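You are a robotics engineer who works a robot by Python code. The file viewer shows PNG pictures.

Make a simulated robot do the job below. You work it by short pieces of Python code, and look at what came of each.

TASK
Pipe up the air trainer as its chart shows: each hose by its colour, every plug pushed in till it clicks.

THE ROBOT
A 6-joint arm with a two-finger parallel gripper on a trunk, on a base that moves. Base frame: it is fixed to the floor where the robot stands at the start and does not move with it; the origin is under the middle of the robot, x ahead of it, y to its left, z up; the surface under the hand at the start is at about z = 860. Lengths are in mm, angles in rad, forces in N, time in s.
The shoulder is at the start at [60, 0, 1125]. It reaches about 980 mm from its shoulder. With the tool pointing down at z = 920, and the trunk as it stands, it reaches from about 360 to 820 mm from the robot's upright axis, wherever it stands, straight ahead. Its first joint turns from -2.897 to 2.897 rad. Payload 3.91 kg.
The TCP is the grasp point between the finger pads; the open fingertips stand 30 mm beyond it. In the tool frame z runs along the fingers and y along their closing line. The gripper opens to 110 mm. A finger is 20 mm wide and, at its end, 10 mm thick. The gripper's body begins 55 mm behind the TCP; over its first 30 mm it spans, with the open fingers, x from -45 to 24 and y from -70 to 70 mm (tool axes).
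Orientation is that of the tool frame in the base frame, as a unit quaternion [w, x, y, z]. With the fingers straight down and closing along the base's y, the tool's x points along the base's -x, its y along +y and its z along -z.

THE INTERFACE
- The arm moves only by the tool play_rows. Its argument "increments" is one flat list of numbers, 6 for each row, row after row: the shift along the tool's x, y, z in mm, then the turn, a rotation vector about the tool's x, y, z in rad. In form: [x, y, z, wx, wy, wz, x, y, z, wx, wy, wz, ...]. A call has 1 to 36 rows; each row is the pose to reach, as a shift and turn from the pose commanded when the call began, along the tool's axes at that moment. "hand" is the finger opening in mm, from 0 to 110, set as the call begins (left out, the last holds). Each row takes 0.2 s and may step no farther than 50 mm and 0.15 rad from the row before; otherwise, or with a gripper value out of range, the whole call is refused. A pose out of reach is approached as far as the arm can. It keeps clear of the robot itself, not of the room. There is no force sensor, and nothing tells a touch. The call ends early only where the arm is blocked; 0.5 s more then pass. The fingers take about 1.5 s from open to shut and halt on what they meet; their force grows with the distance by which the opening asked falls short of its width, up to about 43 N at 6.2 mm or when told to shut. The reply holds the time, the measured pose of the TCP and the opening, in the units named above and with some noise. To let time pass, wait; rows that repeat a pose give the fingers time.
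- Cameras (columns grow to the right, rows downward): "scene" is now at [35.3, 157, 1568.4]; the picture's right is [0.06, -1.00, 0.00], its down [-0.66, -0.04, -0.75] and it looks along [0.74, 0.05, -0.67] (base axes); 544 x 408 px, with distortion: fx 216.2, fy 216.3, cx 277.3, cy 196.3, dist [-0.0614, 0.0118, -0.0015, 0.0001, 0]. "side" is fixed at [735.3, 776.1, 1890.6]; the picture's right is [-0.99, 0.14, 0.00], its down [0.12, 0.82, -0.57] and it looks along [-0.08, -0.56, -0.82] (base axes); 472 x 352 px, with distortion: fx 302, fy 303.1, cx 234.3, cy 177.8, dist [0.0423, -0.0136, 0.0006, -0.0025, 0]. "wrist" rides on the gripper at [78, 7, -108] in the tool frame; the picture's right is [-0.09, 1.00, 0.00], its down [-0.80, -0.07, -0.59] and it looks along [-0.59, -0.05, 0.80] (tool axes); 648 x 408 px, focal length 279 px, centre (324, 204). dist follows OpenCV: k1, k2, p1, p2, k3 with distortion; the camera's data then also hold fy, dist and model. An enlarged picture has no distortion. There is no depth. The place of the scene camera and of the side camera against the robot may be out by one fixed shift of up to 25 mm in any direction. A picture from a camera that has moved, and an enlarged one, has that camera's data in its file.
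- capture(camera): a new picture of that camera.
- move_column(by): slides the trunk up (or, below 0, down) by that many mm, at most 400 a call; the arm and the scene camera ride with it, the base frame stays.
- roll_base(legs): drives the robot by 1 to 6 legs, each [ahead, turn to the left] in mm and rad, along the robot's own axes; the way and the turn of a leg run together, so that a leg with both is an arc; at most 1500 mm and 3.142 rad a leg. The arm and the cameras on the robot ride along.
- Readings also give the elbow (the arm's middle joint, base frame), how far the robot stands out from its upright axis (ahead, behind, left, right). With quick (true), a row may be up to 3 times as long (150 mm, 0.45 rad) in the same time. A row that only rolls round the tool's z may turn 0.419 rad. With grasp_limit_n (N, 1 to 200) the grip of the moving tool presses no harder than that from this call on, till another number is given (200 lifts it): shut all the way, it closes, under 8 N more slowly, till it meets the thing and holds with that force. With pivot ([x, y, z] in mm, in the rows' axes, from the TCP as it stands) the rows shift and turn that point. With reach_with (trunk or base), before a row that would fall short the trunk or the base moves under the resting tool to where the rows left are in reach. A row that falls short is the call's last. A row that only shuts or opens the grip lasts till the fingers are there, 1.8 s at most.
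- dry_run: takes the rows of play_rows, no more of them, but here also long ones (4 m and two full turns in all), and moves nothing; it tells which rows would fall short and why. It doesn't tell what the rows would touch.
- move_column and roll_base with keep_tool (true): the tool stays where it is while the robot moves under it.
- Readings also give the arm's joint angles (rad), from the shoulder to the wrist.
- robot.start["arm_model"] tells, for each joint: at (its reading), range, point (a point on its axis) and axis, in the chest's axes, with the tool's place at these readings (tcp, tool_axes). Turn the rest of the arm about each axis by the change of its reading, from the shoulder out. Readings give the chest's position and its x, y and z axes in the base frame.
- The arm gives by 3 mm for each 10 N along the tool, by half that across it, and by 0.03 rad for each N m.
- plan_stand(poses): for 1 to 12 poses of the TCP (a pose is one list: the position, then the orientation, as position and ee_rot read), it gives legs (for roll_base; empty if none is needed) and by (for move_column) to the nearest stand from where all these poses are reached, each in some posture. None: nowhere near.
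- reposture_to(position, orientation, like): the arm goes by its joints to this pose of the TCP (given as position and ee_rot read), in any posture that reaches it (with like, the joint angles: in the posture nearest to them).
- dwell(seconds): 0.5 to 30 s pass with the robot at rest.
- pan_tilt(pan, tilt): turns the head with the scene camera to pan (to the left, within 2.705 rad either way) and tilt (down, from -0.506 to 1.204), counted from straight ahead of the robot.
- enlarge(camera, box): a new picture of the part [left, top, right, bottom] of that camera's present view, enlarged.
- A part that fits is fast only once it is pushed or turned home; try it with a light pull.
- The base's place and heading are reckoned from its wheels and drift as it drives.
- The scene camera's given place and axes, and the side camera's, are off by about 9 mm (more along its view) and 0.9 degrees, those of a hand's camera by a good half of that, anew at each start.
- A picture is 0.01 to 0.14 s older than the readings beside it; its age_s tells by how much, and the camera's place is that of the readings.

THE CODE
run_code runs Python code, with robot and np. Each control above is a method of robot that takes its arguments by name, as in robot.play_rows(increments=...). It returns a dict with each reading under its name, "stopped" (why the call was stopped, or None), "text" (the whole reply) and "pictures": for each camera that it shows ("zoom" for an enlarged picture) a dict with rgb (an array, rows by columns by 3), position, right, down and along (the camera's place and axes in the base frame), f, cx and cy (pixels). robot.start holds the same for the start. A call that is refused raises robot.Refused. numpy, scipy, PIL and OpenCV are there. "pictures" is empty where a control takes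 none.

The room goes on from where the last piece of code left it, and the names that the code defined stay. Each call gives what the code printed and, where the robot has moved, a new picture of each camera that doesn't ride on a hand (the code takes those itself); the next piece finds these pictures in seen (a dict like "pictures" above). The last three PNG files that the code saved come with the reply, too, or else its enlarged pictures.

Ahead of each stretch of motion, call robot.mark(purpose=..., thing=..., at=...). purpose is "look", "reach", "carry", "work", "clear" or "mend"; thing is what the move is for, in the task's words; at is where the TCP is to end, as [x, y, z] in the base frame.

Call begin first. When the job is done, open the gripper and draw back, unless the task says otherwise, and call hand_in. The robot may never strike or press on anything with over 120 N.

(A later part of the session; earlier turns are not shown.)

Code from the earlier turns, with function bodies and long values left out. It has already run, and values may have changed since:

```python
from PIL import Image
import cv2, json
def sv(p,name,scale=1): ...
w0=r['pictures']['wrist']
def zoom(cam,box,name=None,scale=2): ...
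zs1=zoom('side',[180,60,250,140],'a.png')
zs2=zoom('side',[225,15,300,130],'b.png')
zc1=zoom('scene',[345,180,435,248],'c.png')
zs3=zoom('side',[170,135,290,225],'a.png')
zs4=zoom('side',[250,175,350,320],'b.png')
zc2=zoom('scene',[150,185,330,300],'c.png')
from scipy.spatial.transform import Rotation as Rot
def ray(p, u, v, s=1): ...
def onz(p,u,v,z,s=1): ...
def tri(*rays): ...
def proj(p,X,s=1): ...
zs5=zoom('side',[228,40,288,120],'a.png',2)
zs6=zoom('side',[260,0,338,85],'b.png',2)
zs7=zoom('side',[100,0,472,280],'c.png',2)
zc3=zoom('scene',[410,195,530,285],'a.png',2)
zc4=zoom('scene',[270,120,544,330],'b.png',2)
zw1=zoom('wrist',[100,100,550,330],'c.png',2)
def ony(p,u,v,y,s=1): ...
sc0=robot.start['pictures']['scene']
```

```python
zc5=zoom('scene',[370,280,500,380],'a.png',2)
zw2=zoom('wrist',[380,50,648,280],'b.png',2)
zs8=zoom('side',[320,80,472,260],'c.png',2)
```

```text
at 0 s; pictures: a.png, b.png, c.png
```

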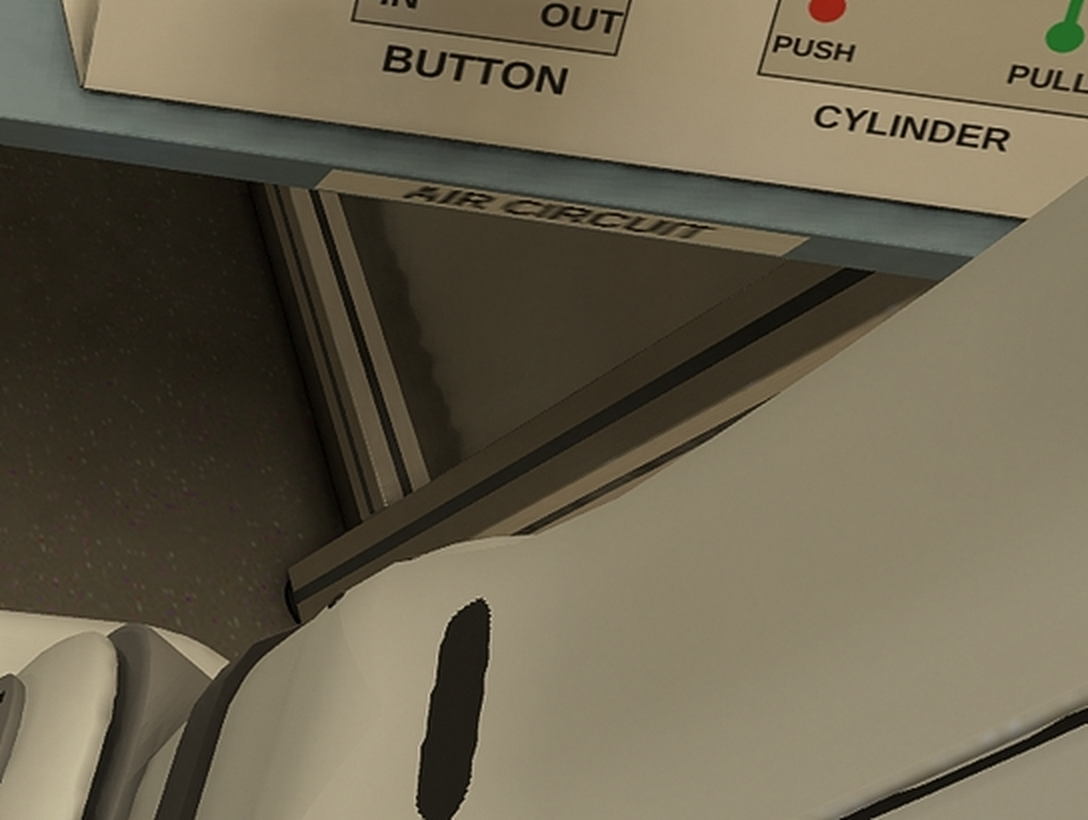

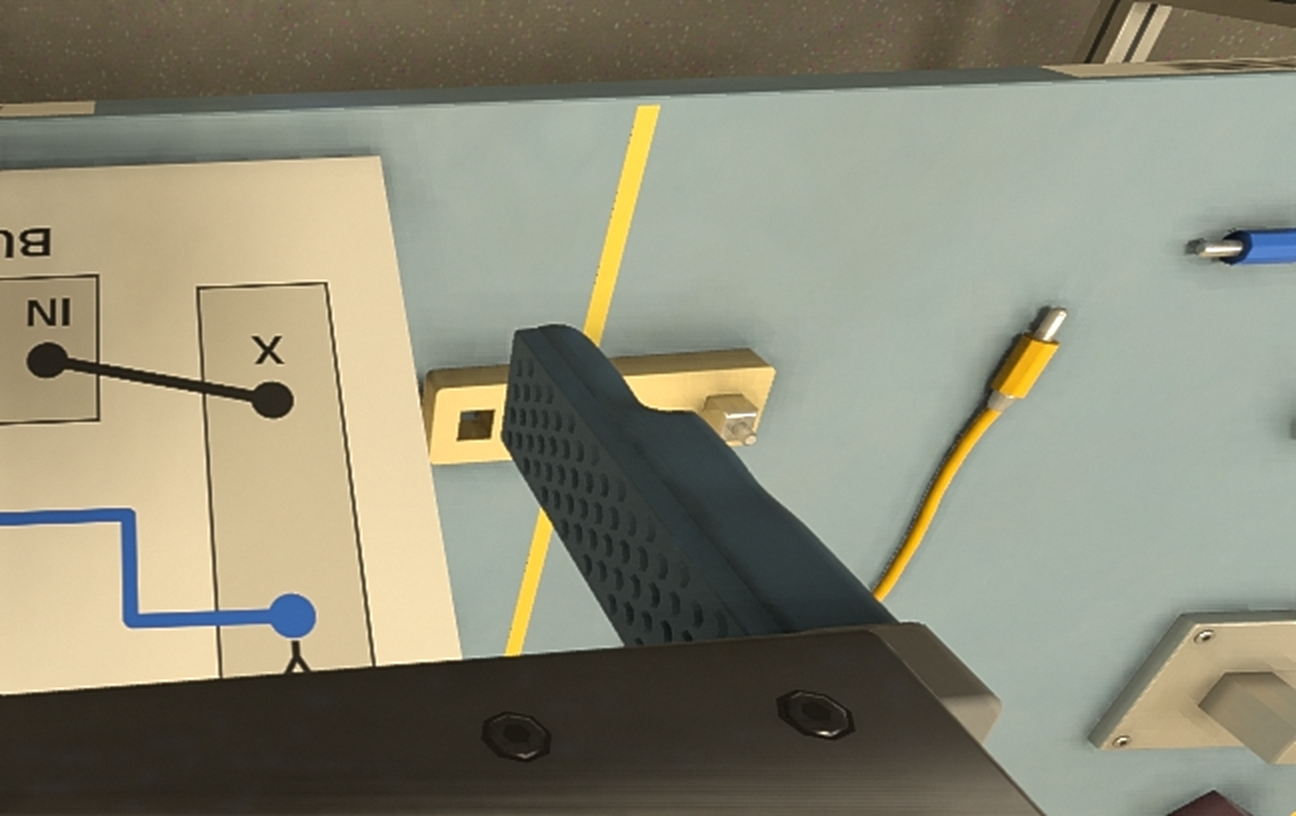

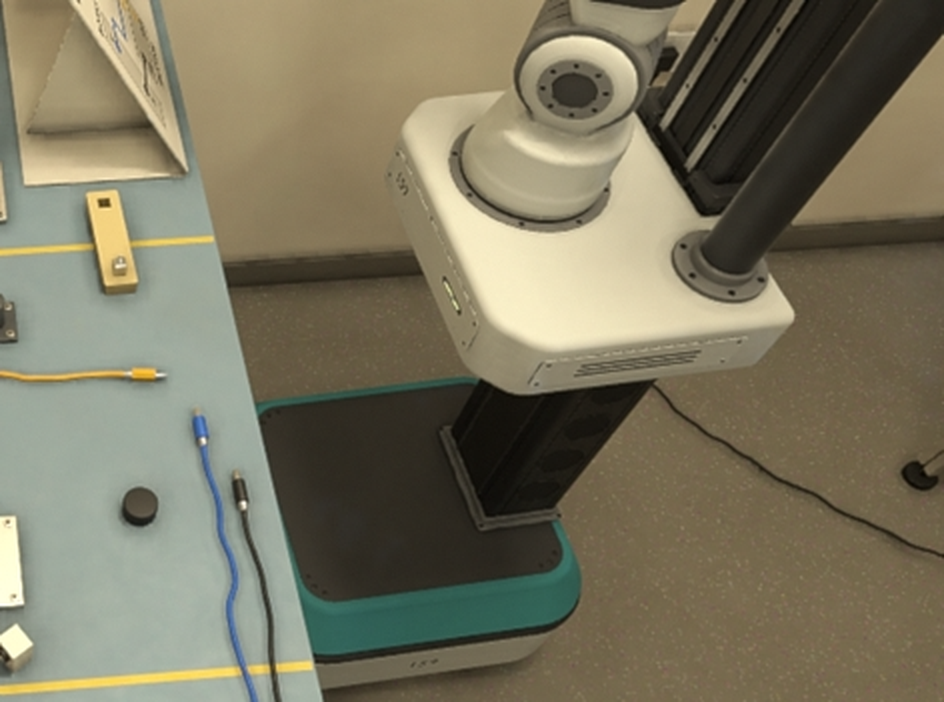

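```python
from scipy.optimize import least_squares
def q2R(q): return Rot.from_quat([q[1],q[2],q[3],q[0]]).as_matrix()
def R2q(R):
    q=Rot.from_matrix(R).as_quat(); return [float(q[3]),float(q[0]),float(q[1]),float(q[2])]
def rv(v): return Rot.from_rotvec(v).as_matrix()
def camR(p):
    M=np.array([p['right'],p['down'],p['along']],float).T
    U,_,Vt=np.linalg.svd(M); return U@Vt
def nxy(p,u,v,s):
    u=(u+0.5)/s-0.5; v=(v+0.5)/s-0.5
    return np.array([(u-p['cx'])/p['f'],(v-p['cy'])/p['f']])
O0=[]
def ob(cam,p,s,**kw):
    for k,(u,v) in kw.items(): O0.append((cam,p,k,nxy(p,u,v,s),2.0/(s*p['f'])))
ob('side',zs1,2,Y=(357,563),X=(485,555),IN=(508,434),sFL=(608,656),sBL=(273,677),redL=(141,660),PULL=(480,78),PUSH=(489,195),OUT=(499,325),B=(317,210),A=(318,263),FEED=(319,318),PILOT=(321,374),keyhole=(845,631),redR=(153,215),greenR=(88,83),sBR=(268,61),sFR=(546,46),cbase=(666,593))
ob('scene',zc1,2,Y=(224,345),X=(253,471),IN=(516,532),sFL=(128,646),sBL=(73,314),redL=(105,216),cTL=(606,266),cbase=(284,756),cY=(710,745),greenL=(385,72))
ob('side',zs2,2,cTL=(383,390),cTR=(322,27),cBL=(569,665))
ob('side',zs5,2,cY=(497,461),cX=(560,560),cIN=(554,478),cPUSH=(511,281),cPULL=(490,185))
ob('side',zs3,2,yelF=(114,303),yelN=(762,321),blueR=(875,423),line1=(900,50),p1=(492,615),p2=(333,627),joy=(454,95))
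ob('scene',zc2,2,yelF=(964,135),yelN=(884,484),blueR=(761,540),blueL=(229,469),blackR=(629,563),blackL=(97,488),line2=(328,578),p1=(679,271),p2=(696,200),joy=(1033,212))
ob('side',zs4,2,blueL=(466,493),blackR=(432,149),blackL=(527,604),line2=(521,368))
ob('scene',zc4,2,cTR=(1058,371),cBL=(411,646),cX=(487,547),line1=(298,648),keyhole=(339,526))
ob('scene',zc3,2,cIN=(110,660),cOUT=(312,686),cPUSH=(574,719),cPULL=(838,752),greenR=(336,77),f1=(126,586),f2=(70,522),f3=(543,618),f4=(490,556))
ob('side',zs7,2,greenL=(137,287))
ob('side',zs6,2,f1=(430,654),f2=(386,657))
ob('wrist',zw2,2,cIN=(47,360),cX=(272,399),cY=(293,615),cBL=(380,157),line1=(649,106),keyhole=(476,425),yelN=(1023,366),p1=(1204,636),p2=(1121,742),f5=(514,329),f6=(500,441))
ob('wrist',zw1,2,cOUT=(389,230),cPUSH=(167,240),f3=(369,253),f4=(396,336))
ob('wrist',w0,2,cPULL=(166,318))
fixed=dict(f1=[344.9,-161,1096],f2=[364.9,-161,1096],f3=[344.9,-280,1096],f4=[364.9,-280,1096],f5=[344.9,-170,1096],f6=[364.9,-170,1096])
names=sorted({o[2] for o in O0}-set(fixed))
X0={}
for n in names:
    rs=[(np.array(o[1]['position']),camR(o[1])@np.r_[o[3],1]/np.linalg.norm(np.r_[o[3],1])) for o in O0 if o[2]==n]
    X0[n]=tri(*rs)[0] if len(rs)>1 else rs[0][0]+rs[0][1]*(880-rs[0][0][2])/rs[0][1][2]
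def res0(x):
    S=x[:3]; D={c:x[3+6*i:9+6*i] for i,c in enumerate(['scene','side','wrist'])}
    P=dict(zip(names,x[22:].reshape(-1,3))); zt=x[21]; P.update({k:np.array(v) for k,v in fixed.items()})
    r=[S/14,[(zt-860)/5]]
    for c in D: r+= [D[c][:3]/(5 if c!='wrist' else 3),D[c][3:]/(0.009 if c!='wrist' else 0.0055)]
    for c,p,n,xy,sg in O0:
        R=camR(p); t=np.array(p['position'])+R@D[c][:3]+(S if c!='wrist' else 0); R=R@rv(D[c][3:])
        q=R.T@(P[n]-t); r.append((q[:2]/q[2]-xy)/(sg*(2 if n in fixed else 1)))
    for n in ['redL','redR','greenL','greenR','yelF','yelN','blueR','blueL','blackR','blackL']: r.append([(P[n][2]-zt-7)/0.7])
    for n in ['line1','line2']: r.append([(P[n][2]-zt)/0.5])
    for n in ['X','IN','OUT','PUSH','PULL','A','B','FEED','PILOT']: r.append([(P[n][2]-P['Y'][2])/0.5])
    for n in ['sBL','sBR','sFR']: r.append([(P[n][2]-P['sFL'][2])/0.5])
    return np.concatenate(r)
s=least_squares(res0,np.r_[np.zeros(21),860,np.concatenate([X0[n] for n in names])],x_scale='jac')
x=s.x; print('cost',s.cost,len(s.fun),len(x),'S',x[:3],'zt',x[21])
for i,c in enumerate(['scene','side','wrist']): print(c,x[3+6*i:6+6*i],np.degrees(x[6+6*i:9+6*i]).round(2))
P0=dict(zip(names,x[22:].reshape(-1,3)))
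for n in names: print(n,P0[n])
CAL=dict(S=x[:3].copy(),scene=x[3:9].copy(),side=x[9:15].copy(),wrist=x[15:21].copy())
def fix(p,cam):
    R=camR(p); D=CAL[cam]; t=np.array(p['position'])+R@D[:3]+(CAL['S'] if cam!='wrist' else 0); R=R@rv(D[3:])
    q=dict(p); q.update(position=t,right=R[:,0],down=R[:,1],along=R[:,2]); return q
```

```text
cost 40.05323052962509 228 142 S [  5.5  12.4 -18.3] zt 858.0189705752173
scene [ 2.6 -2.   8.3] [ 0.5 -0.3 -0.8]
side [ 7.4  1.2 -2.9] [-0.3  0.4  0.2]
wrist [-2.3  2.2 -0.9] [0.2 0.2 0.7]
A [ 730.5 -385.   902.5]
B [ 727.4 -429.1  902.5]
FEED [ 733.6 -340.8  902.5]
IN [ 644.5 -238.1  902.5]
OUT [ 639.  -321.3  902.5]
PILOT [ 736.2 -297.3  902.5]
PULL [ 624.6 -531.7  902.5]
PUSH [ 631.7 -427.9  902.5]
X [ 666.1 -154.5  902.5]
Y [ 729.8 -158.6  902.5]
blackL [455.4 610.3 864.9]
blackR [431.2 276.1 865.2]
blueL [475.2 535.1 864.9]
blueR [452.1 199.6 865.3]
cBL [ 383.9 -142.8  866.5]
cIN [ 417.3 -263.8  937.5]
cOUT [ 412.7 -335.4  936.4]
cPULL [ 401.  -514.4  937. ]
cPUSH [ 406.8 -425.5  937.6]
cTL [ 534.  -150.8 1122.6]
cTR [ 506.2 -568.5 1123.9]
cX [ 431.8 -191.8  950.6]
cY [ 468.1 -194.  1015.8]
cbase [ 574.4 -154.6  861.4]
greenL [ 952.5 -289.2  865. ]
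greenR [ 853.4 -611.3  865.1]
joy [641.7  39.4 965.7]
keyhole [ 492.3 -100.6  877.3]
line1 [377.7 -45.5 858.1]
line2 [411.7 452.4 858. ]
p1 [657.9 278.3 868.9]
p2 [733.5 273.8 868.9]
redL [ 843.2 -145.2  864.9]
redR [ 820.6 -485.4  865. ]
sBL [ 778.1 -119.7  869.1]
sBR [ 745.1 -611.8  869.1]
sFL [ 611.1 -108.5  869.1]
sFR [ 577.8 -602.   869.1]
yelF [826.1  67.8 865.1]
yelN [495.4 128.  864.7]
at 0 s; pictures: none, as the robot has not moved
```

```python
Z6=fix(zs6,'side');Z7=fix(zs7,'side');Z8=fix(zs8,'side');C4=fix(zc4,'scene');C3=fix(zc3,'scene');C5=fix(zc5,'scene');W0=fix(w0,'wrist');Z2=fix(zs2,'side');Z1=fix(zs1,'side');SC0=fix(sc0,'scene')
T0=np.array([354.9,-225,1126]); 
def tl(X): d=X-T0; return np.array([-d[0],d[1],-d[2]])
for k,(u,v,y) in dict(camC=(622,265,-200),camB=(622,305,-200),camR=(659,262,-200),camT=(628,225,-200),camL=(586,268,-200),j6=(424,123,-175),boxBL=(318,427,-205),boxTL=(318,340,-205),railL=(385,487,-165),railR=(485,480,-165),bodyTR=(497,385,-165),ringL=(349,270,-225),ringR=(512,285,-225),j6L=(355,110,-180),j6R=(500,130,-180)).items(): print(k,tl(ony(Z6,u,v,y,2)))
print('cam corner',tl(tri(ray(Z6,622,305,2),ray(C3,797,556,2))[0]),tri(ray(Z6,622,305,2),ray(C3,797,556,2))[1])
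print('cam corner',tl(tri(ray(Z6,659,265,2),ray(C3,905,585,2))[0]),tri(ray(Z6,659,265,2),ray(C3,905,585,2))[1])
print('cam far',tl(onz(C3,1028,592,1126+128,2)),tl(onz(C3,905,585,1126+128,2)))
print('table corners side',onz(Z7,128,162,858,2),onz(Z7,427,147,858,2),onz(Z7,541,630,858,2),onz(Z7,71,666,858,2))
print('table corners scene',onz(C4,678,262,858,2),onz(C4,253,228,858,2),onz(W0,22,186,858,2))
print('wall foot',onz(Z8,230,285,0,2),onz(Z8,940,240,0,2))
print('leg foot',onz(C5,292,600,0,2),onz(W0,462,100,0,2),onz(W0,1135,73,0,2))
print('supports',onz(Z2,292,390,860,2),onz(Z2,320,605,860,2))
print('chest',[onz(Z8,u,v,966,2) for u,v in [(402,135),(425,100),(485,320),(525,350),(793,320),(720,270)]],[onz(SC0,u,v,966) for u,v in [(255,372),(275,353),(380,362)]])
print('chest bottom',ony(Z8,525,395,190,2),ony(Z8,525,350,190,2))
print('base',[onz(Z8,u,v,230,2) for u,v in [(257,404),(320,625),(578,590)]])
print('shoulder hub',ony(Z8,574,88,60,2),'upper arm', ony(Z7,745,90,0,2),ony(Z7,818,105,0,2))
print('press',tri(ray(Z7,190,358,2),ray(C4,207,211,2)),tri(ray(Z7,128,421,2),ray(C4,128,175,2)),tri(ray(Z7,131,360,2),ray(C4,207,170,2)))
print('orange',onz(C4,228,320,872,2),onz(C4,260,268,872,2))
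print('valve corners',[onz(Z1,u,v,897,2) for u,v in [(288,193),(378,192),(290,413),(389,409)]])
print('supply',[onz(Z1,u,v,897,2) for u,v in [(303,541),(563,526),(306,612),(568,597)]])
print('button',[onz(Z1,u,v,897,2) for u,v in [(467,312),(553,307),(477,473),(568,468)]],onz(Z1,515,372,910,2))
print('cyl',[onz(Z1,u,v,897,2) for u,v in [(450,67),(530,64),(462,234),(546,231)]],onz(Z1,487,40,885,2))
Z3=fix(zs3,'side');W2=fix(zw2,'wrist')
print('plug',[onz(Z3,u,v,865,2) for u,v in [(809,323),(786,322),(739,320),(723,320),(762,309),(762,334)]])
print('plug w',[onz(W2,u,v,865,2) for u,v in [(1058,309),(1042,338),(1007,390),(995,410)]])
```

```text
camC [  76.3   25.  -132.2]
camB [  80.8   25.  -113.4]
camR [  92.9   25.  -132.1]
camT [  74.7   25.  -150.1]
camL [  60.2   25.  -132.2]
j6 [ -32.2   50.  -214.7]
boxBL [-47.8  20.  -63.2]
boxTL [ -53.5   20.  -105.9]
railL [-26.1  60.  -57.8]
railR [ 19.9  60.  -56.7]
bodyTR [  16.4   60.  -103.4]
ringL [ -37.4    0.  -124.9]
ringR [  38.6    0.  -111.5]
j6L [ -59.7   45.  -219.3]
j6R [   1.8   45.  -206.7]
cam corner [  83.1   20.6 -109.8] [0.7, 0.7]
cam corner [  97.2   18.8 -124.1] [2.4, 2.4]
cam far [ 101.3    5.1 -128. ] [ 101.6   27.4 -128. ]
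table corners side [ 973.6 -674.3  858. ] [ 332.2 -633.5  858. ] [405.3 457.  858. ] [1042.   411.9  858. ]
table corners scene [ 976.7 -680.8  858. ] [1007.5  -88.2  858. ] [ 336.  -626.8  858. ]
wall foot [  71.9 -629.3    0. ] [-1420.3  -528.6     0. ]
leg foot [ 399.1 -582.6    0. ] [ 403.7 -584.3   -0. ] [485.  712.2   0. ]
supports [ 539.7 -493.5  860. ] [ 556.1 -239.9  860. ]
chest [array([178.3, -70.2, 966. ]), array([ 135.2, -118.6,  966. ]), array([181.9, 181.1, 966. ]), array([157.6, 220.5, 966. ]), array([-111. ,  224.7,  966. ]), array([-71.2, 156.2, 966. ])] [array([131.1, 217.9, 966. ]), array([170.2, 177.9, 966. ]), array([167.4, -57.5, 966. ])]
chest bottom [ 93.5 190.  829.1] [126.9 190.  917.6]
base [array([ 171.9, -203.7,  230. ]), array([182.1, 186.2, 230. ]), array([-216.4,  189.8,  230. ])]
shoulder hub [ 111.4   60.  1139.4] upper arm [ 121.8    0.  1348.7] [  11.1    0.  1319.2]
press (array([846.6,  14.7, 995.2]), [0.3, 0.3]) (array([940.6, 109. , 982.1]), [0.2, 0.2]) (array([933.4,   8.3, 999.2]), [1.1, 1.1])
orange [786.2 -25.1 872. ] [895.3 -80.3 872. ]
valve corners [array([ 742.3, -452.8,  897. ]), array([ 692.3, -446.3,  897. ]), array([ 754.7, -276.2,  897. ]), array([ 703.2, -271.7,  897. ])]
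supply [array([ 755.3, -182.9,  897. ]), array([ 624.4, -174.2,  897. ]), array([ 757.7, -134.4,  897. ]), array([ 628.5, -125.4,  897. ])]
button [array([ 654.3, -340.3,  897. ]), array([ 607.9, -337.5,  897. ]), array([ 663.1, -218. ,  897. ]), array([ 616.3, -214.8,  897. ])] [ 635.8 -275.5  910. ]
cyl [array([ 640.1, -551.9,  897. ]), array([ 593.6, -547.9,  897. ]), array([ 649.8, -404.1,  897. ]), array([ 603.5, -399.8,  897. ])] [ 614.3 -590.8  885. ]
plug [array([471.2, 133.7, 865. ]), array([482.8, 131.3, 865. ]), array([506.6, 126.5, 865. ]), array([514.8, 125.3, 865. ]), array([493.4, 121.5, 865. ]), array([496.7, 136.9, 865. ])]
plug w [array([470.1, 130.4, 865. ]), array([482.6, 129.5, 865. ]), array([505.8, 125.1, 865. ]), array([515.2, 123.9, 865. ])]
at 0 s; pictures: none, as the robot has not moved
```

```python
AM=robot.start['arm_model']; JI=[0,1,3,4,5,6]
Q0=np.array(AM['at'])[JI]; AX=np.array(AM['axis'])[JI]; AX/=np.linalg.norm(AX,axis=1)[:,None]; PT=np.array(AM['point'])[JI]; RNG=np.array(AM['range'])[JI]
TCP0=np.array(AM['tcp']); TR0=np.array(AM['tool_axes']).T
def rod(a,t):
    K=np.array([[0,-a[2],a[1]],[a[2],0,-a[0]],[-a[1],a[0],0]]); return np.eye(3)+np.sin(t)*K+(1-np.cos(t))*K@K
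def Rz(t): return rod([0,0,1],t)
def fk(q,st):
    R=Rz(st[2]); t=np.array([st[0],st[1],st[3]],float); ps=[];axs=[]
    for i in range(6):
        ps.append(R@PT[i]+t); axs.append(R@AX[i])
        Ri=rod(AX[i],q[i]-Q0[i]); t=t+R@(PT[i]-Ri@PT[i]); R=R@Ri
    return R@TCP0+t,R@TR0,np.array(ps),np.array(axs)
def ik(p,R,st,q0,it=60):
    q=np.array(q0,float)
    for k in range(it):
        P,Rr,ps,axs=fk(q,st); e=np.r_[(p-P)/300,Rot.from_matrix(R@Rr.T).as_rotvec()]
        if np.linalg.norm(e)<3e-4: return q,True
        J=np.vstack([np.cross(axs,P-ps).T/300,axs.T])
        dq=J.T@np.linalg.solve(J@J.T+1e-3*np.eye(6),e); m=np.abs(dq).max()
        q+=dq*min(1,0.4/m); q[2]=max(q[2],-0.1)
    return q,False
def jmargin(q): return float(min((q-RNG[:,0]).min(),(RNG[:,1]-q).min()))
TH=np.radians(-3.75); RT=Rz(TH)
def boxsd(X,c,h,R=RT):
    d=np.abs((X-np.array(c))@R)-np.array(h); return np.linalg.norm(np.maximum(d,0),axis=1)+np.minimum(d.max(1),0)
def capsd(X,a,b,r):
    a=np.array(a,float);b=np.array(b,float);t=np.clip((X-a)@(b-a)/((b-a)@(b-a)),0,1); return np.linalg.norm(X-a-t[:,None]*(b-a),axis=1)-r
cu=P0['cTL']-P0['cBL']; cl=np.linalg.norm(cu); cw=P0['cTL']-P0['cTR']; cwl=np.linalg.norm(cw); cw=cw/cwl; cu=cu-(cu@cw)*cw; cu/=np.linalg.norm(cu)
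RC=np.array([np.cross(cw,cu),cw,cu]).T; CC=(P0['cBL']+P0['cTR'])/2
ENV={'table':lambda X:boxsd(X,[695,50,843],[321,705,15]),
'plate':lambda X:boxsd(X,[678,-360,863],[92,257,6]),
'valve':lambda X:boxsd(X,[723,-362,880],[26,89,22]),
'supply':lambda X:boxsd(X,[691,-154,880],[66,25,22]),
'button':lambda X:boxsd(X,[636,-278,880],[25,62,22]),
'btn':lambda X:capsd(X,[636,-276,890],[636,-276,902],13),
'cyl':lambda X:boxsd(X,[621,-490,880],[25,92,22]),
'chart':lambda X:boxsd(X,CC,[3,cwl/2,cl/2],RC),
'sup':lambda X:np.minimum(capsd(X,[556,-240,860],[505,-237,1075],3),capsd(X,[540,-493,860],[489,-490,1075],3)),
'wallR':lambda X:(X-np.array([975,-680,0]))@RT[:,1],
'wallB':lambda X:-(X-np.array([978,-680,0]))@RT[:,0],
'press':lambda X:np.minimum(boxsd(X,[940,65,930],[45,80,75]),capsd(X,[847,15,880],[847,15,990],15)),
'press2':lambda X:capsd(X,[847,15,980],[940,8,980],22),
'joy':lambda X:np.minimum(capsd(X,[642,39,860],[642,39,960],14),boxsd(X,[642,39,862],[26,26,6])),
'key':lambda X:boxsd(X,[490,-50,872],[20,72,18]),
'orange':lambda X:capsd(X,[786,-25,868],[895,-80,868],18),
'cap':lambda X:capsd(X,[535,275,860],[535,275,866],19),
'p1':lambda X:boxsd(X,[700,315,880],[46,46,35]),
}
def toolpts(w):
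    L=[]
    for s in(-1,1):
        for z in (25,15,5):
            for x in(-5,5): L.append([x,s*(w/2+5),z,5.5])
        for z in (-8,-22,-36,-48): L.append([0,s*(w/2+9),z,12])
    for x in(-16,16):
        for y in np.linspace(-55,55,7):
            for z in(-63,-80,-97): L.append([x,y,z,9])
    for y in(-14,14):
        for z in(-68,-85,-100): L.append([-38,y,z,9])
    for z in(-125,-150,-175): L.append([0,0,z,42])
    for y in(-3,17): L.append([80,y,-128,22])
    L.append([50,7,-130,12])
    return np.array(L,float)
def armpts(q,st):
    P,R,ps,axs=fk(q,st); L=[]
    for t in np.linspace(0.2,1,8): L.append([*(ps[1]+t*(ps[2]-ps[1])),62])
    for t in np.linspace(0,1,6): L.append([*(ps[3]+t*(ps[4]-ps[3])),52-4*t])
    for s in(-1,1): L.append([*(ps[4]+s*22*axs[4]),40])
    return np.array(L)
def clear(p,R,w=30,q=None,st=None,env=None,skipf=('table',)):
    T=toolpts(w); X=T[:,:3]@R.T+p; r=T[:,3]; nf=20
    if q is not None:
        A=armpts(q,st); X=np.vstack([X,A[:,:3]]); r=np.r_[r,A[:,3]]
    out={}
    for k,f in (env or ENV).items():
        d=f(X)-r
        if k in skipf: d=d[nf:]
        out[k]=d.min()
    return out
def worst(o,n=2): return [(k,int(round(v))) for k,v in sorted(o.items(),key=lambda kv:kv[1])[:n]]
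def unit(v): v=np.array(v,float); return v/np.linalg.norm(v)
def toolR(t,lean,beta):
    # t: plug tip direction; lean: direction (perp. to t) in which the wrist stands off the plug axis; beta: signed angle of t in tool xz plane
    t=unit(t); l=np.array(lean,float); l=unit(l-(l@t)*t); b=np.radians(abs(beta))
    z=np.cos(b)*t-np.sin(b)*l; x=np.sign(beta)*(np.sin(b)*t+np.cos(b)*l)
    return np.array([x,np.cross(z,x),z]).T
def seeds(p,st):
    a=np.arctan2(p[1]-st[1],p[0]-st[0])-st[2]
    return [[-a,0.7,1.3,j5,j6,j7] for j5,j6 in((0,1.1),) for j7 in(0,2.5,-2.5)]
def bestik(p,R,st):
    best=None
    for s0 in seeds(p,st):
        q,ok=ik(p,R,st,s0)
        if ok:
            q[5]=(q[5]+np.pi)%(2*np.pi)-np.pi
            return q
    return None
G=np.array([0,0,22.])
def pose_for(c,t,lean,beta):
    R=toolR(t,lean,beta); return np.array(c)-R@G,R
up=np.array([0,0,1.]); dn=-up
dirs=dict(redR=-RT[:,1],redL=RT[:,1],greenR=unit([-0.27,-0.96,0]),greenL=unit([0.27,0.96,0]),blackR=-RT[:,1],blueR=-RT[:,1],yelN=unit([-1,0.15,0]),yelF=unit([1,-0.15,0]))
for st in [(100,-200,TH,1186),(150,-200,TH,1186),(170,-120,TH,1186),(170,-250,TH,1186)]:
    print('== stand',st)
    for n,t in dirs.items():
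        s=''
        for b in(35,45,55):
            p,R=pose_for(P0[n],t,up,b); q=bestik(p,R,st)
            s+=f' | b{b} '+('none' if q is None else f'jm{jmargin(q):.2f} {worst(clear(p,R,30,q,st))}')
        print(n,s)
```

```text
== stand (100, -200, np.float64(-0.06544984694978735), 1186)
redR  | b35 jm0.71 [('valve', 15), ('table', 19)] | b45 jm0.77 [('valve', 18), ('plate', 27)] | b55 jm0.81 [('valve', 25), ('plate', 28)]
redL  | b35 jm0.70 [('table', 18), ('plate', 23)] | b45 jm0.78 [('plate', 27), ('supply', 34)] | b55 jm0.83 [('plate', 28), ('supply', 33)]
greenR  | b35 none | b45 none | b55 none
greenL  | b35 none | b45 none | b55 none
blackR  | b35 jm0.14 [('table', 19), ('cap', 52)] | b45 jm0.41 [('table', 35), ('cap', 53)] | b55 jm0.66 [('table', 50), ('cap', 53)]
blueR  | b35 jm0.39 [('cap', 14), ('table', 19)] | b45 jm0.61 [('cap', 26), ('table', 35)] | b55 jm0.83 [('cap', 39), ('table', 50)]
yelN  | b35 jm0.62 [('joy', 9), ('table', 18)] | b45 jm0.81 [('joy', 22), ('table', 35)] | b55 jm0.91 [('joy', 44), ('table', 50)]
yelF  | b35 jm0.73 [('joy', -7), ('table', 19)] | b45 jm0.95 [('joy', 14), ('press', 19)] | b55 jm0.97 [('press', 19), ('press2', 36)]
== stand (150, -200, np.float64(-0.06544984694978735), 1186)
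redR  | b35 jm0.82 [('valve', 15), ('table', 19)] | b45 jm0.88 [('valve', 18), ('plate', 27)] | b55 jm0.92 [('valve', 25), ('plate', 28)]
redL  | b35 jm0.81 [('table', 18), ('plate', 23)] | b45 jm0.88 [('plate', 27), ('supply', 34)] | b55 jm0.93 [('plate', 28), ('supply', 33)]
greenR  | b35 jm0.54 [('chart', -11), ('table', 19)] | b45 jm0.61 [('chart', 10), ('table', 35)] | b55 jm0.65 [('chart', 25), ('wallR', 45)]
greenL  | b35 jm0.46 [('chart', -32), ('wallB', 1)] | b45 jm0.57 [('wallB', -2), ('chart', -1)] | b55 jm0.64 [('wallB', -4), ('chart', 18)]
blackR  | b35 jm0.21 [('table', 19), ('cap', 52)] | b45 jm0.46 [('table', 35), ('cap', 53)] | b55 jm0.71 [('table', 50), ('cap', 53)]
blueR  | b35 jm0.44 [('cap', 14), ('table', 19)] | b45 jm0.66 [('cap', 26), ('table', 35)] | b55 jm0.88 [('cap', 39), ('table', 50)]
yelN  | b35 jm0.73 [('joy', 9), ('table', 18)] | b45 jm0.86 [('joy', 22), ('table', 35)] | b55 jm0.76 [('joy', 44), ('table', 50)]
yelF  | b35 jm0.69 [('joy', -7), ('table', 19)] | b45 jm0.86 [('joy', 15), ('press', 19)] | b55 jm0.94 [('press', 19), ('press2', 36)]
== stand (170, -120, np.float64(-0.06544984694978735), 1186)
redR  | b35 jm0.82 [('valve', 15), ('table', 19)] | b45 jm0.87 [('valve', 18), ('plate', 27)] | b55 jm0.91 [('valve', 25), ('plate', 28)]
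redL  | b35 jm0.79 [('table', 18), ('plate', 23)] | b45 jm0.88 [('plate', 27), ('supply', 34)] | b55 jm0.94 [('plate', 28), ('supply', 33)]
greenR  | b35 jm0.46 [('chart', -31), ('sup', 14)] | b45 jm0.50 [('chart', -12), ('sup', 34)] | b55 jm0.48 [('chart', -5), ('sup', 45)]
greenL  | b35 none | b45 jm0.41 [('chart', -25), ('wallB', -2)] | b55 jm0.56 [('wallB', -4), ('chart', 4)]
blackR  | b35 jm0.49 [('table', 19), ('cap', 52)] | b45 jm0.70 [('table', 35), ('cap', 53)] | b55 jm0.92 [('table', 50), ('cap', 53)]
blueR  | b35 jm0.66 [('cap', 14), ('table', 19)] | b45 jm0.85 [('cap', 26), ('table', 35)] | b55 jm0.72 [('cap', 39), ('table', 50)]
yelN  | b35 jm0.76 [('joy', 8), ('table', 18)] | b45 jm0.66 [('joy', 23), ('table', 35)] | b55 jm0.56 [('joy', 44), ('table', 50)]
yelF  | b35 jm0.45 [('joy', -6), ('table', 19)] | b45 jm0.54 [('joy', 18), ('press', 19)] | b55 jm0.74 [('press', 19), ('press2', 36)]
== stand (170, -250, np.float64(-0.06544984694978735), 1186)
redR  | b35 jm0.86 [('valve', 15), ('table', 19)] | b45 jm0.92 [('valve', 18), ('plate', 27)] | b55 jm0.97 [('valve', 25), ('plate', 28)]
redL  | b35 jm0.86 [('table', 18), ('plate', 23)] | b45 jm0.92 [('plate', 27), ('supply', 34)] | b55 jm0.98 [('plate', 28), ('supply', 33)]
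greenR  | b35 jm0.67 [('table', 19), ('chart', 26)] | b45 jm0.73 [('table', 35), ('wallR', 45)] | b55 jm0.78 [('wallR', 45), ('wallB', 49)]
greenL  | b35 jm0.64 [('wallB', 1), ('chart', 17)] | b45 jm0.71 [('wallB', -2), ('table', 35)] | b55 jm0.76 [('wallB', -4), ('table', 50)]
blackR  | b35 jm-0.06 [('table', 19), ('cap', 52)] | b45 jm0.30 [('table', 35), ('cap', 53)] | b55 jm0.57 [('table', 50), ('cap', 53)]
blueR  | b35 jm0.31 [('cap', 14), ('table', 19)] | b45 jm0.54 [('cap', 26), ('table', 35)] | b55 jm0.78 [('cap', 39), ('table', 50)]
yelN  | b35 jm0.72 [('joy', 9), ('table', 18)] | b45 jm0.91 [('joy', 22), ('table', 35)] | b55 jm0.82 [('joy', 44), ('table', 50)]
yelF  | b35 jm0.83 [('joy', -7), ('table', 19)] | b45 jm0.92 [('joy', 15), ('press', 19)] | b55 jm0.98 [('press', 19), ('press2', 36)]
at 0 s; pictures: none, as the robot has not moved
```

```python
from scipy.spatial.transform import Slerp
ST=dict(r=robot.start); 
def upd(r,sync=False):
    ST['r']=r; ST['p']=np.array(r['position'],float); ST['R']=q2R(r['ee_rot']); ST['q']=np.array(r['joint angles'])[JI]
    ca=np.array(r['chest axes']); cp=r['chest position']; ST['st']=(cp[0],cp[1],float(np.arctan2(ca[0][1],ca[0][0])),cp[2])
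    if sync or 'cp' not in ST: ST['cp']=ST['p'].copy(); ST['cR']=ST['R'].copy()
upd(robot.start,True)
def traj(wps,v=38,w=0.125,sm=3,start=None):
    # wps: (p,R[,v]) of the TCP; returns smooth rows (p,R)
    p0,R0=start or (ST['cp'],ST['cR']); ps=[p0];Rs=[R0];ts=[0]
    for wp in wps:
        vv=wp[2] if len(wp)>2 else v
        dt=max(np.linalg.norm(wp[0]-ps[-1])/vv,np.linalg.norm(Rot.from_matrix(Rs[-1].T@wp[1]).as_rotvec())/w,1e-3)
        ps.append(np.array(wp[0],float));Rs.append(wp[1]);ts.append(ts[-1]+dt)
    ps=np.array(ps);ts=np.array(ts);sl=Slerp(ts,Rot.from_matrix(np.array(Rs)))
    n=int(np.ceil(ts[-1]+sm-1e-6)); out=[]
    for k in range(1,n+1):
        t=k*(ts[-1]+sm)/n; tt=np.clip(np.linspace(t-sm,t,15),0,ts[-1])
        out.append((np.array([np.interp(tt,ts,ps[:,i]).mean() for i in range(3)]),sl(tt).mean().as_matrix()))
    return out
def incs(rows):
    o=[]
    for p,R in rows: o+=list(ST['cR'].T@(p-ST['cp']))+list(Rot.from_matrix(ST['cR'].T@R).as_rotvec())
    return [float(a) for a in o]
def check(rows,w=30,q=None,st=None,env=None,verbose=False):
    q=ST['q'].copy() if q is None else q; st=st or ST['st']; W={}; jm=9; dq=0
    for i,(p,R) in enumerate(rows):
        q2,ok=ik(p,R,st,q); dq=max(dq,np.abs(q2-q).max()); q=q2
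        if not ok: print('IK fails at row',i)
        jm=min(jm,jmargin(q)); c=clear(p,R,w,q,st,env)
        for k,v in c.items():
            if v<W.get(k,(1e9,))[0]: W[k]=(round(float(v)),i)
        if verbose: print(i,p,np.round(q,2).tolist(),worst(c))
    print('rows',len(rows),'joint margin %.2f'%jm,'max dq %.2f'%dq,'q end',np.round(q,2).tolist(),sorted(W.items(),key=lambda kv:kv[1])[:4]); return q
def play(rows,hand=None,**kw):
    for i in range(0,len(rows),36):
        rr=rows[i:i+36]; a=dict(increments=incs(rr),**kw)
        if hand is not None and i==0: a['hand']=hand
        r=robot.play_rows(**a); upd(r); ST['cp'],ST['cR']=rr[-1][0].copy(),rr[-1][1].copy()
        if r['stopped']: print('STOPPED',r['stopped'],r['text']); break
    print('t',r['clock'],'pos',ST['p'],'err',ST['p']-ST['cp'],'rot err deg',np.degrees(Rot.from_matrix(ST['R']@ST['cR'].T).as_rotvec()).round(2).tolist(),'grip',r['grip_width'],'q',np.round(ST['q'],2).tolist())
    return r
Rdown=q2R([0,0,1,0])
pA=np.array([645,-280,1205.]); RA=Rz(np.radians(20))@Rdown
st1=(0,0,0,1186)
rows=traj([(np.array([450,-243,1205.]),Rz(np.radians(7))@Rdown),(pA,RA)],start=(T0+[0,0,60],Rdown))
q=check(rows,110,st=st1)
def simlegs(legs,s=(0,0,0),n=12):
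    x,y,h=s; out=[]
    for d,a in legs:
        for k in range(n):
            x+=d/n*np.cos(h+a/n/2); y+=d/n*np.sin(h+a/n/2); h+=a/n; out.append((x,y,h))
    return out
legs=[[0,-1.3],[146,0],[175,1.17]]
mm={}
for x,y,h in simlegs(legs):
    st=(x,y,h,1186); q,ok=ik(pA,RA,st,q); R=Rz(h)
    base=np.array([[a*173,b*173,200] for a in(-1,1) for b in(-1,1)])@R.T+[x,y,0]
    chest=np.array([[a,b,z] for a,b in[(180,180),(150,222),(180,-70),(135,-120),(180,50)] for z in(920,1026)])@R.T+[x,y,0]
    d=dict(ok=ok*100,jm=jmargin(q)*100,leg=(np.linalg.norm(base[:,:2]-[400,-585],axis=1)-90-28).min(),wall=(ENV['wallR'](base)-90).min(),chart=ENV['chart'](chest).min(),arm=min(clear(pA,RA,30,q,st).values()))
    for k,v in d.items(): mm[k]=min(mm.get(k,1e9),round(v))
print(x,y,h,mm,q)
```

```text
rows 11 joint margin 0.40 max dq 0.14 q end [0.45, 0.68, 1.16, 0.0, 1.3, -0.8] [('chart', (50, 5)), ('sup', (104, 5)), ('btn', (265, 10)), ('button', (272, 7))]
163.83647696085205 -249.02243503642535 -0.13000000000000067 {'ok': 100, 'jm': 56, 'leg': 49, 'wall': 70, 'chart': 44, 'arm': 114} [-0.1  0.1  2.  -0.   1.  -0.4]
at 0 s; pictures: none, as the robot has not moved
```

```python
robot.mark(purpose='reach',thing='red hose',at=[645,-280,1205])
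r=robot.move_column(by=60); upd(r,True); print(r['text'])
rows=traj([(np.array([450,-243,1205.]),Rz(np.radians(7))@Rdown),(pA,RA)])
check(rows,110)
r=play(rows,hand=40)
print(r['text'])
w1=robot.capture(camera='wrist')['pictures']['wrist']; sv(w1,'a.png',2)
zc6=zoom('scene',[385,205,530,315],'b.png',2)
```

```text
clock: 1.3
position: [354.3, -225.3, 1186.3]
ee_rot: [0.0, 0.0, 1.0, 0.0]
grip_width: 110.1
joint angles: [0.653, 0.037, 0.0, 2.18, 0.0, 0.927, -0.653]
elbow: [101.3, -34.1, 1584.9]
trunk travel left (down, up): [-610.0, 0.0]
robot x, y, heading: [-1.0, 1.0, -0.003]
stands out: [413.0, 260.0, 263.0, 295.0]
chest position: [-0.9, 0.3, 1185.3]
chest axes: [[1.0, 0.0001, 0.0], [-0.0001, 1.0, -0.0001], [0.0, 0.0001, 1.0]]
head pan, tilt: [0.063, 0.728]
rows 11 joint margin 0.41 max dq 0.14 q end [0.45, 0.69, 1.15, 0.0, 1.3, -0.8] [('chart', (50, 5)), ('sup', (104, 5)), ('btn', (265, 10)), ('button', (272, 7))]
t 4.0 pos [ 646.2 -279.8 1206.5] err [1.2 0.2 1.5] rot err deg [0.0, 0.0, 0.17] grip 40.4 q [0.44, 0.68, 1.15, 0.0, 1.31, -0.8]
clock: 4.0
position: [646.2, -279.8, 1206.5]
ee_rot: [0.0, -0.175, 0.984, 0.0]
grip_width: 40.4
joint angles: [0.445, 0.684, 0.0, 1.152, 0.002, 1.306, -0.798]
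elbow: [314.4, -119.6, 1470.2]
joints allow a turn about the tool's z of: [3.665, -2.094]
trunk travel left (down, up): [-610.0, 0.0]
robot x, y, heading: [-1.0, 1.0, -0.003]
stands out: [697.0, 260.0, 263.0, 340.0]
chest position: [-0.9, 0.3, 1185.2]
chest axes: [[1.0, 0.0001, -0.0001], [-0.0001, 1.0, -0.0001], [0.0001, 0.0001, 1.0]]
head pan, tilt: [0.063, 0.728]
at 4 s; pictures: scene, side, a.png, b.png
```

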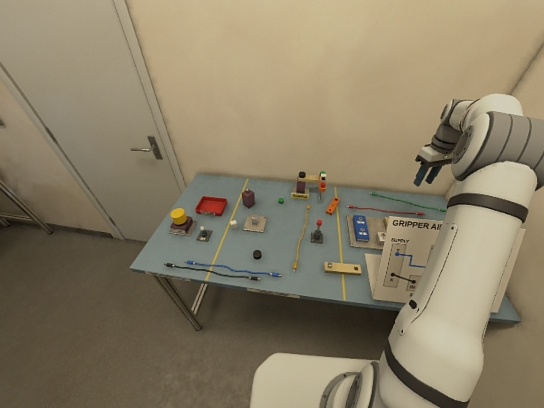

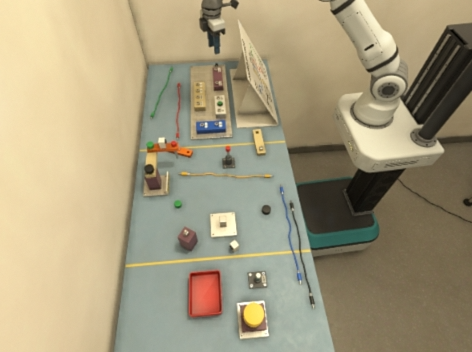

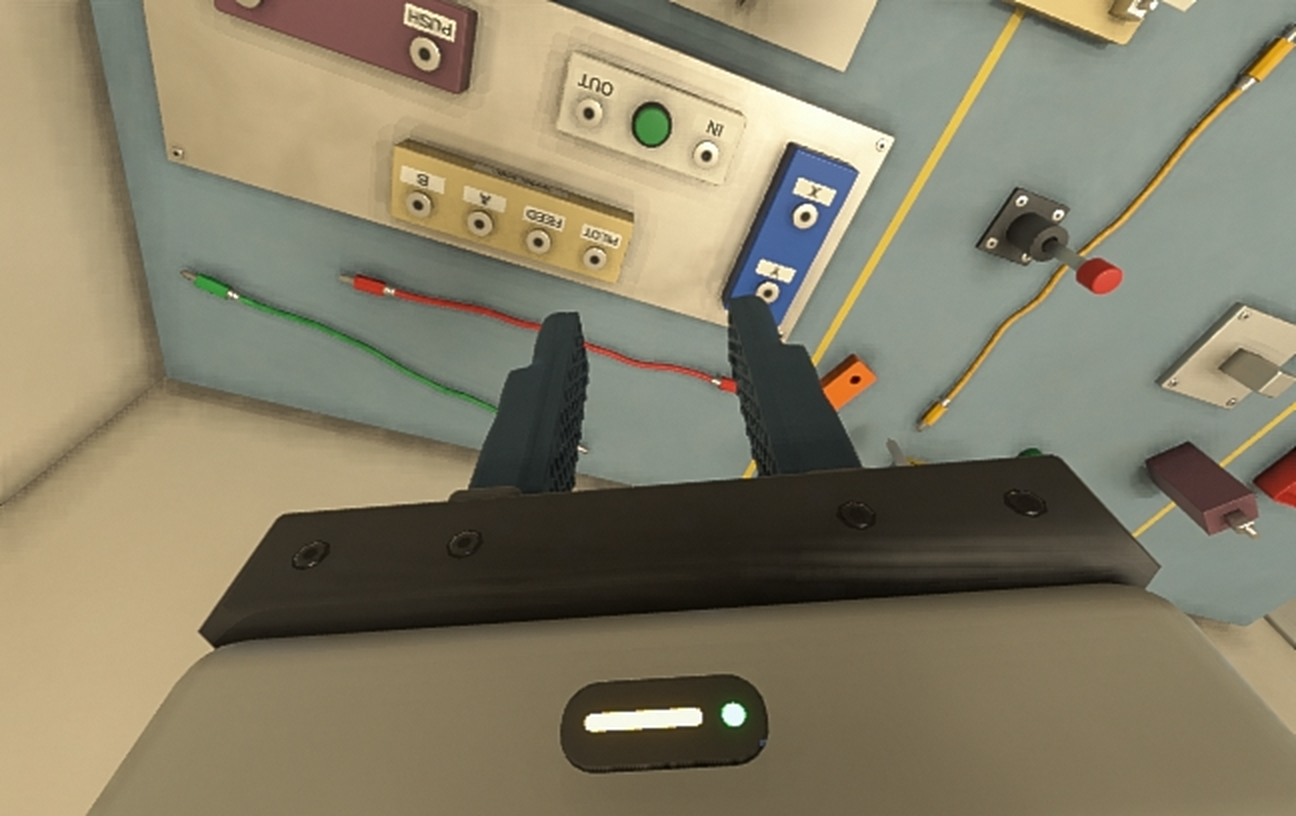

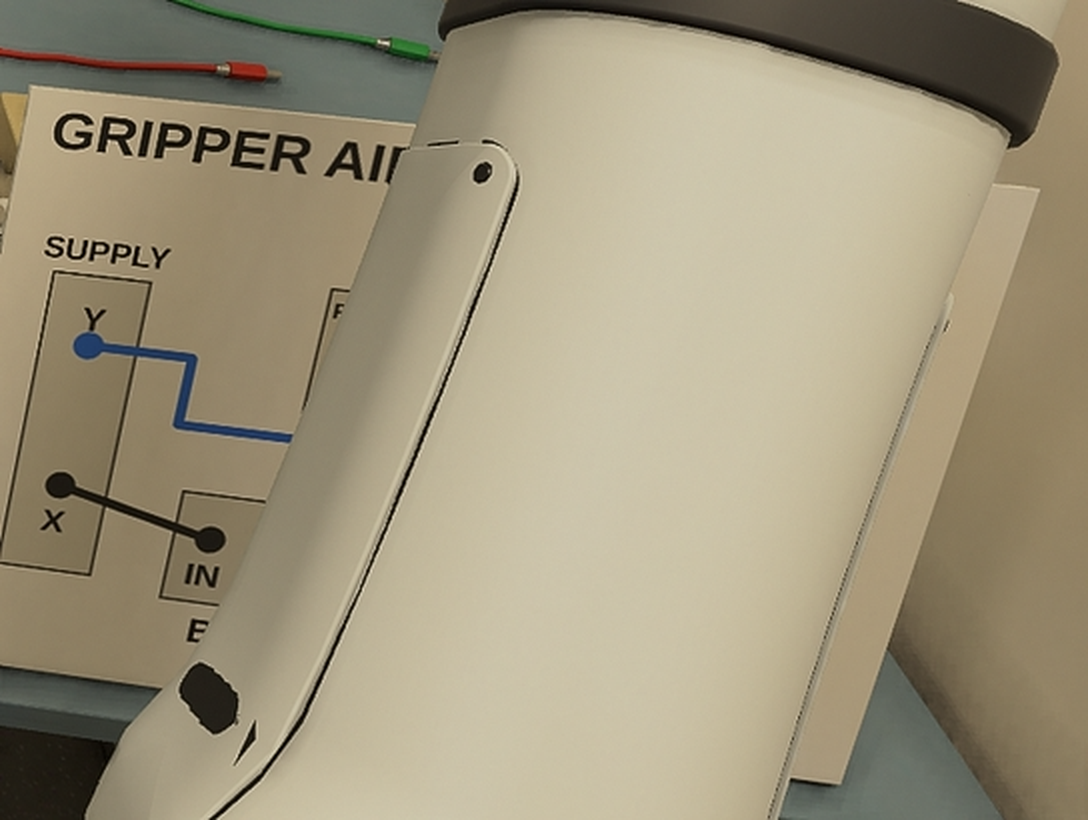

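```python
ims=[]
for k in range(4):
    z=zoom('side',[232,42,288,101]); Z=fix(z,'side')
    uu,vv=np.meshgrid(np.linspace(0,cwl,1000),np.linspace(cl+5,0,720))
    X=P0['cBL']-uu[...,None]*cw+vv[...,None]*cu
    px=proj(Z,X.reshape(-1,3)).reshape(720,1000,2).astype(np.float32)
    ims.append(cv2.remap(z['rgb'],px[...,0],px[...,1],cv2.INTER_CUBIC).astype(float))
Image.fromarray(np.mean(ims,0).astype(np.uint8)).save('a.png')
zw3=zoom('wrist',[195,70,325,152],'b.png',2)
zw4=zoom('wrist',[140,110,248,178],'c.png',2)
```

```text
at 4 s; pictures: a.png, b.png, c.png
```

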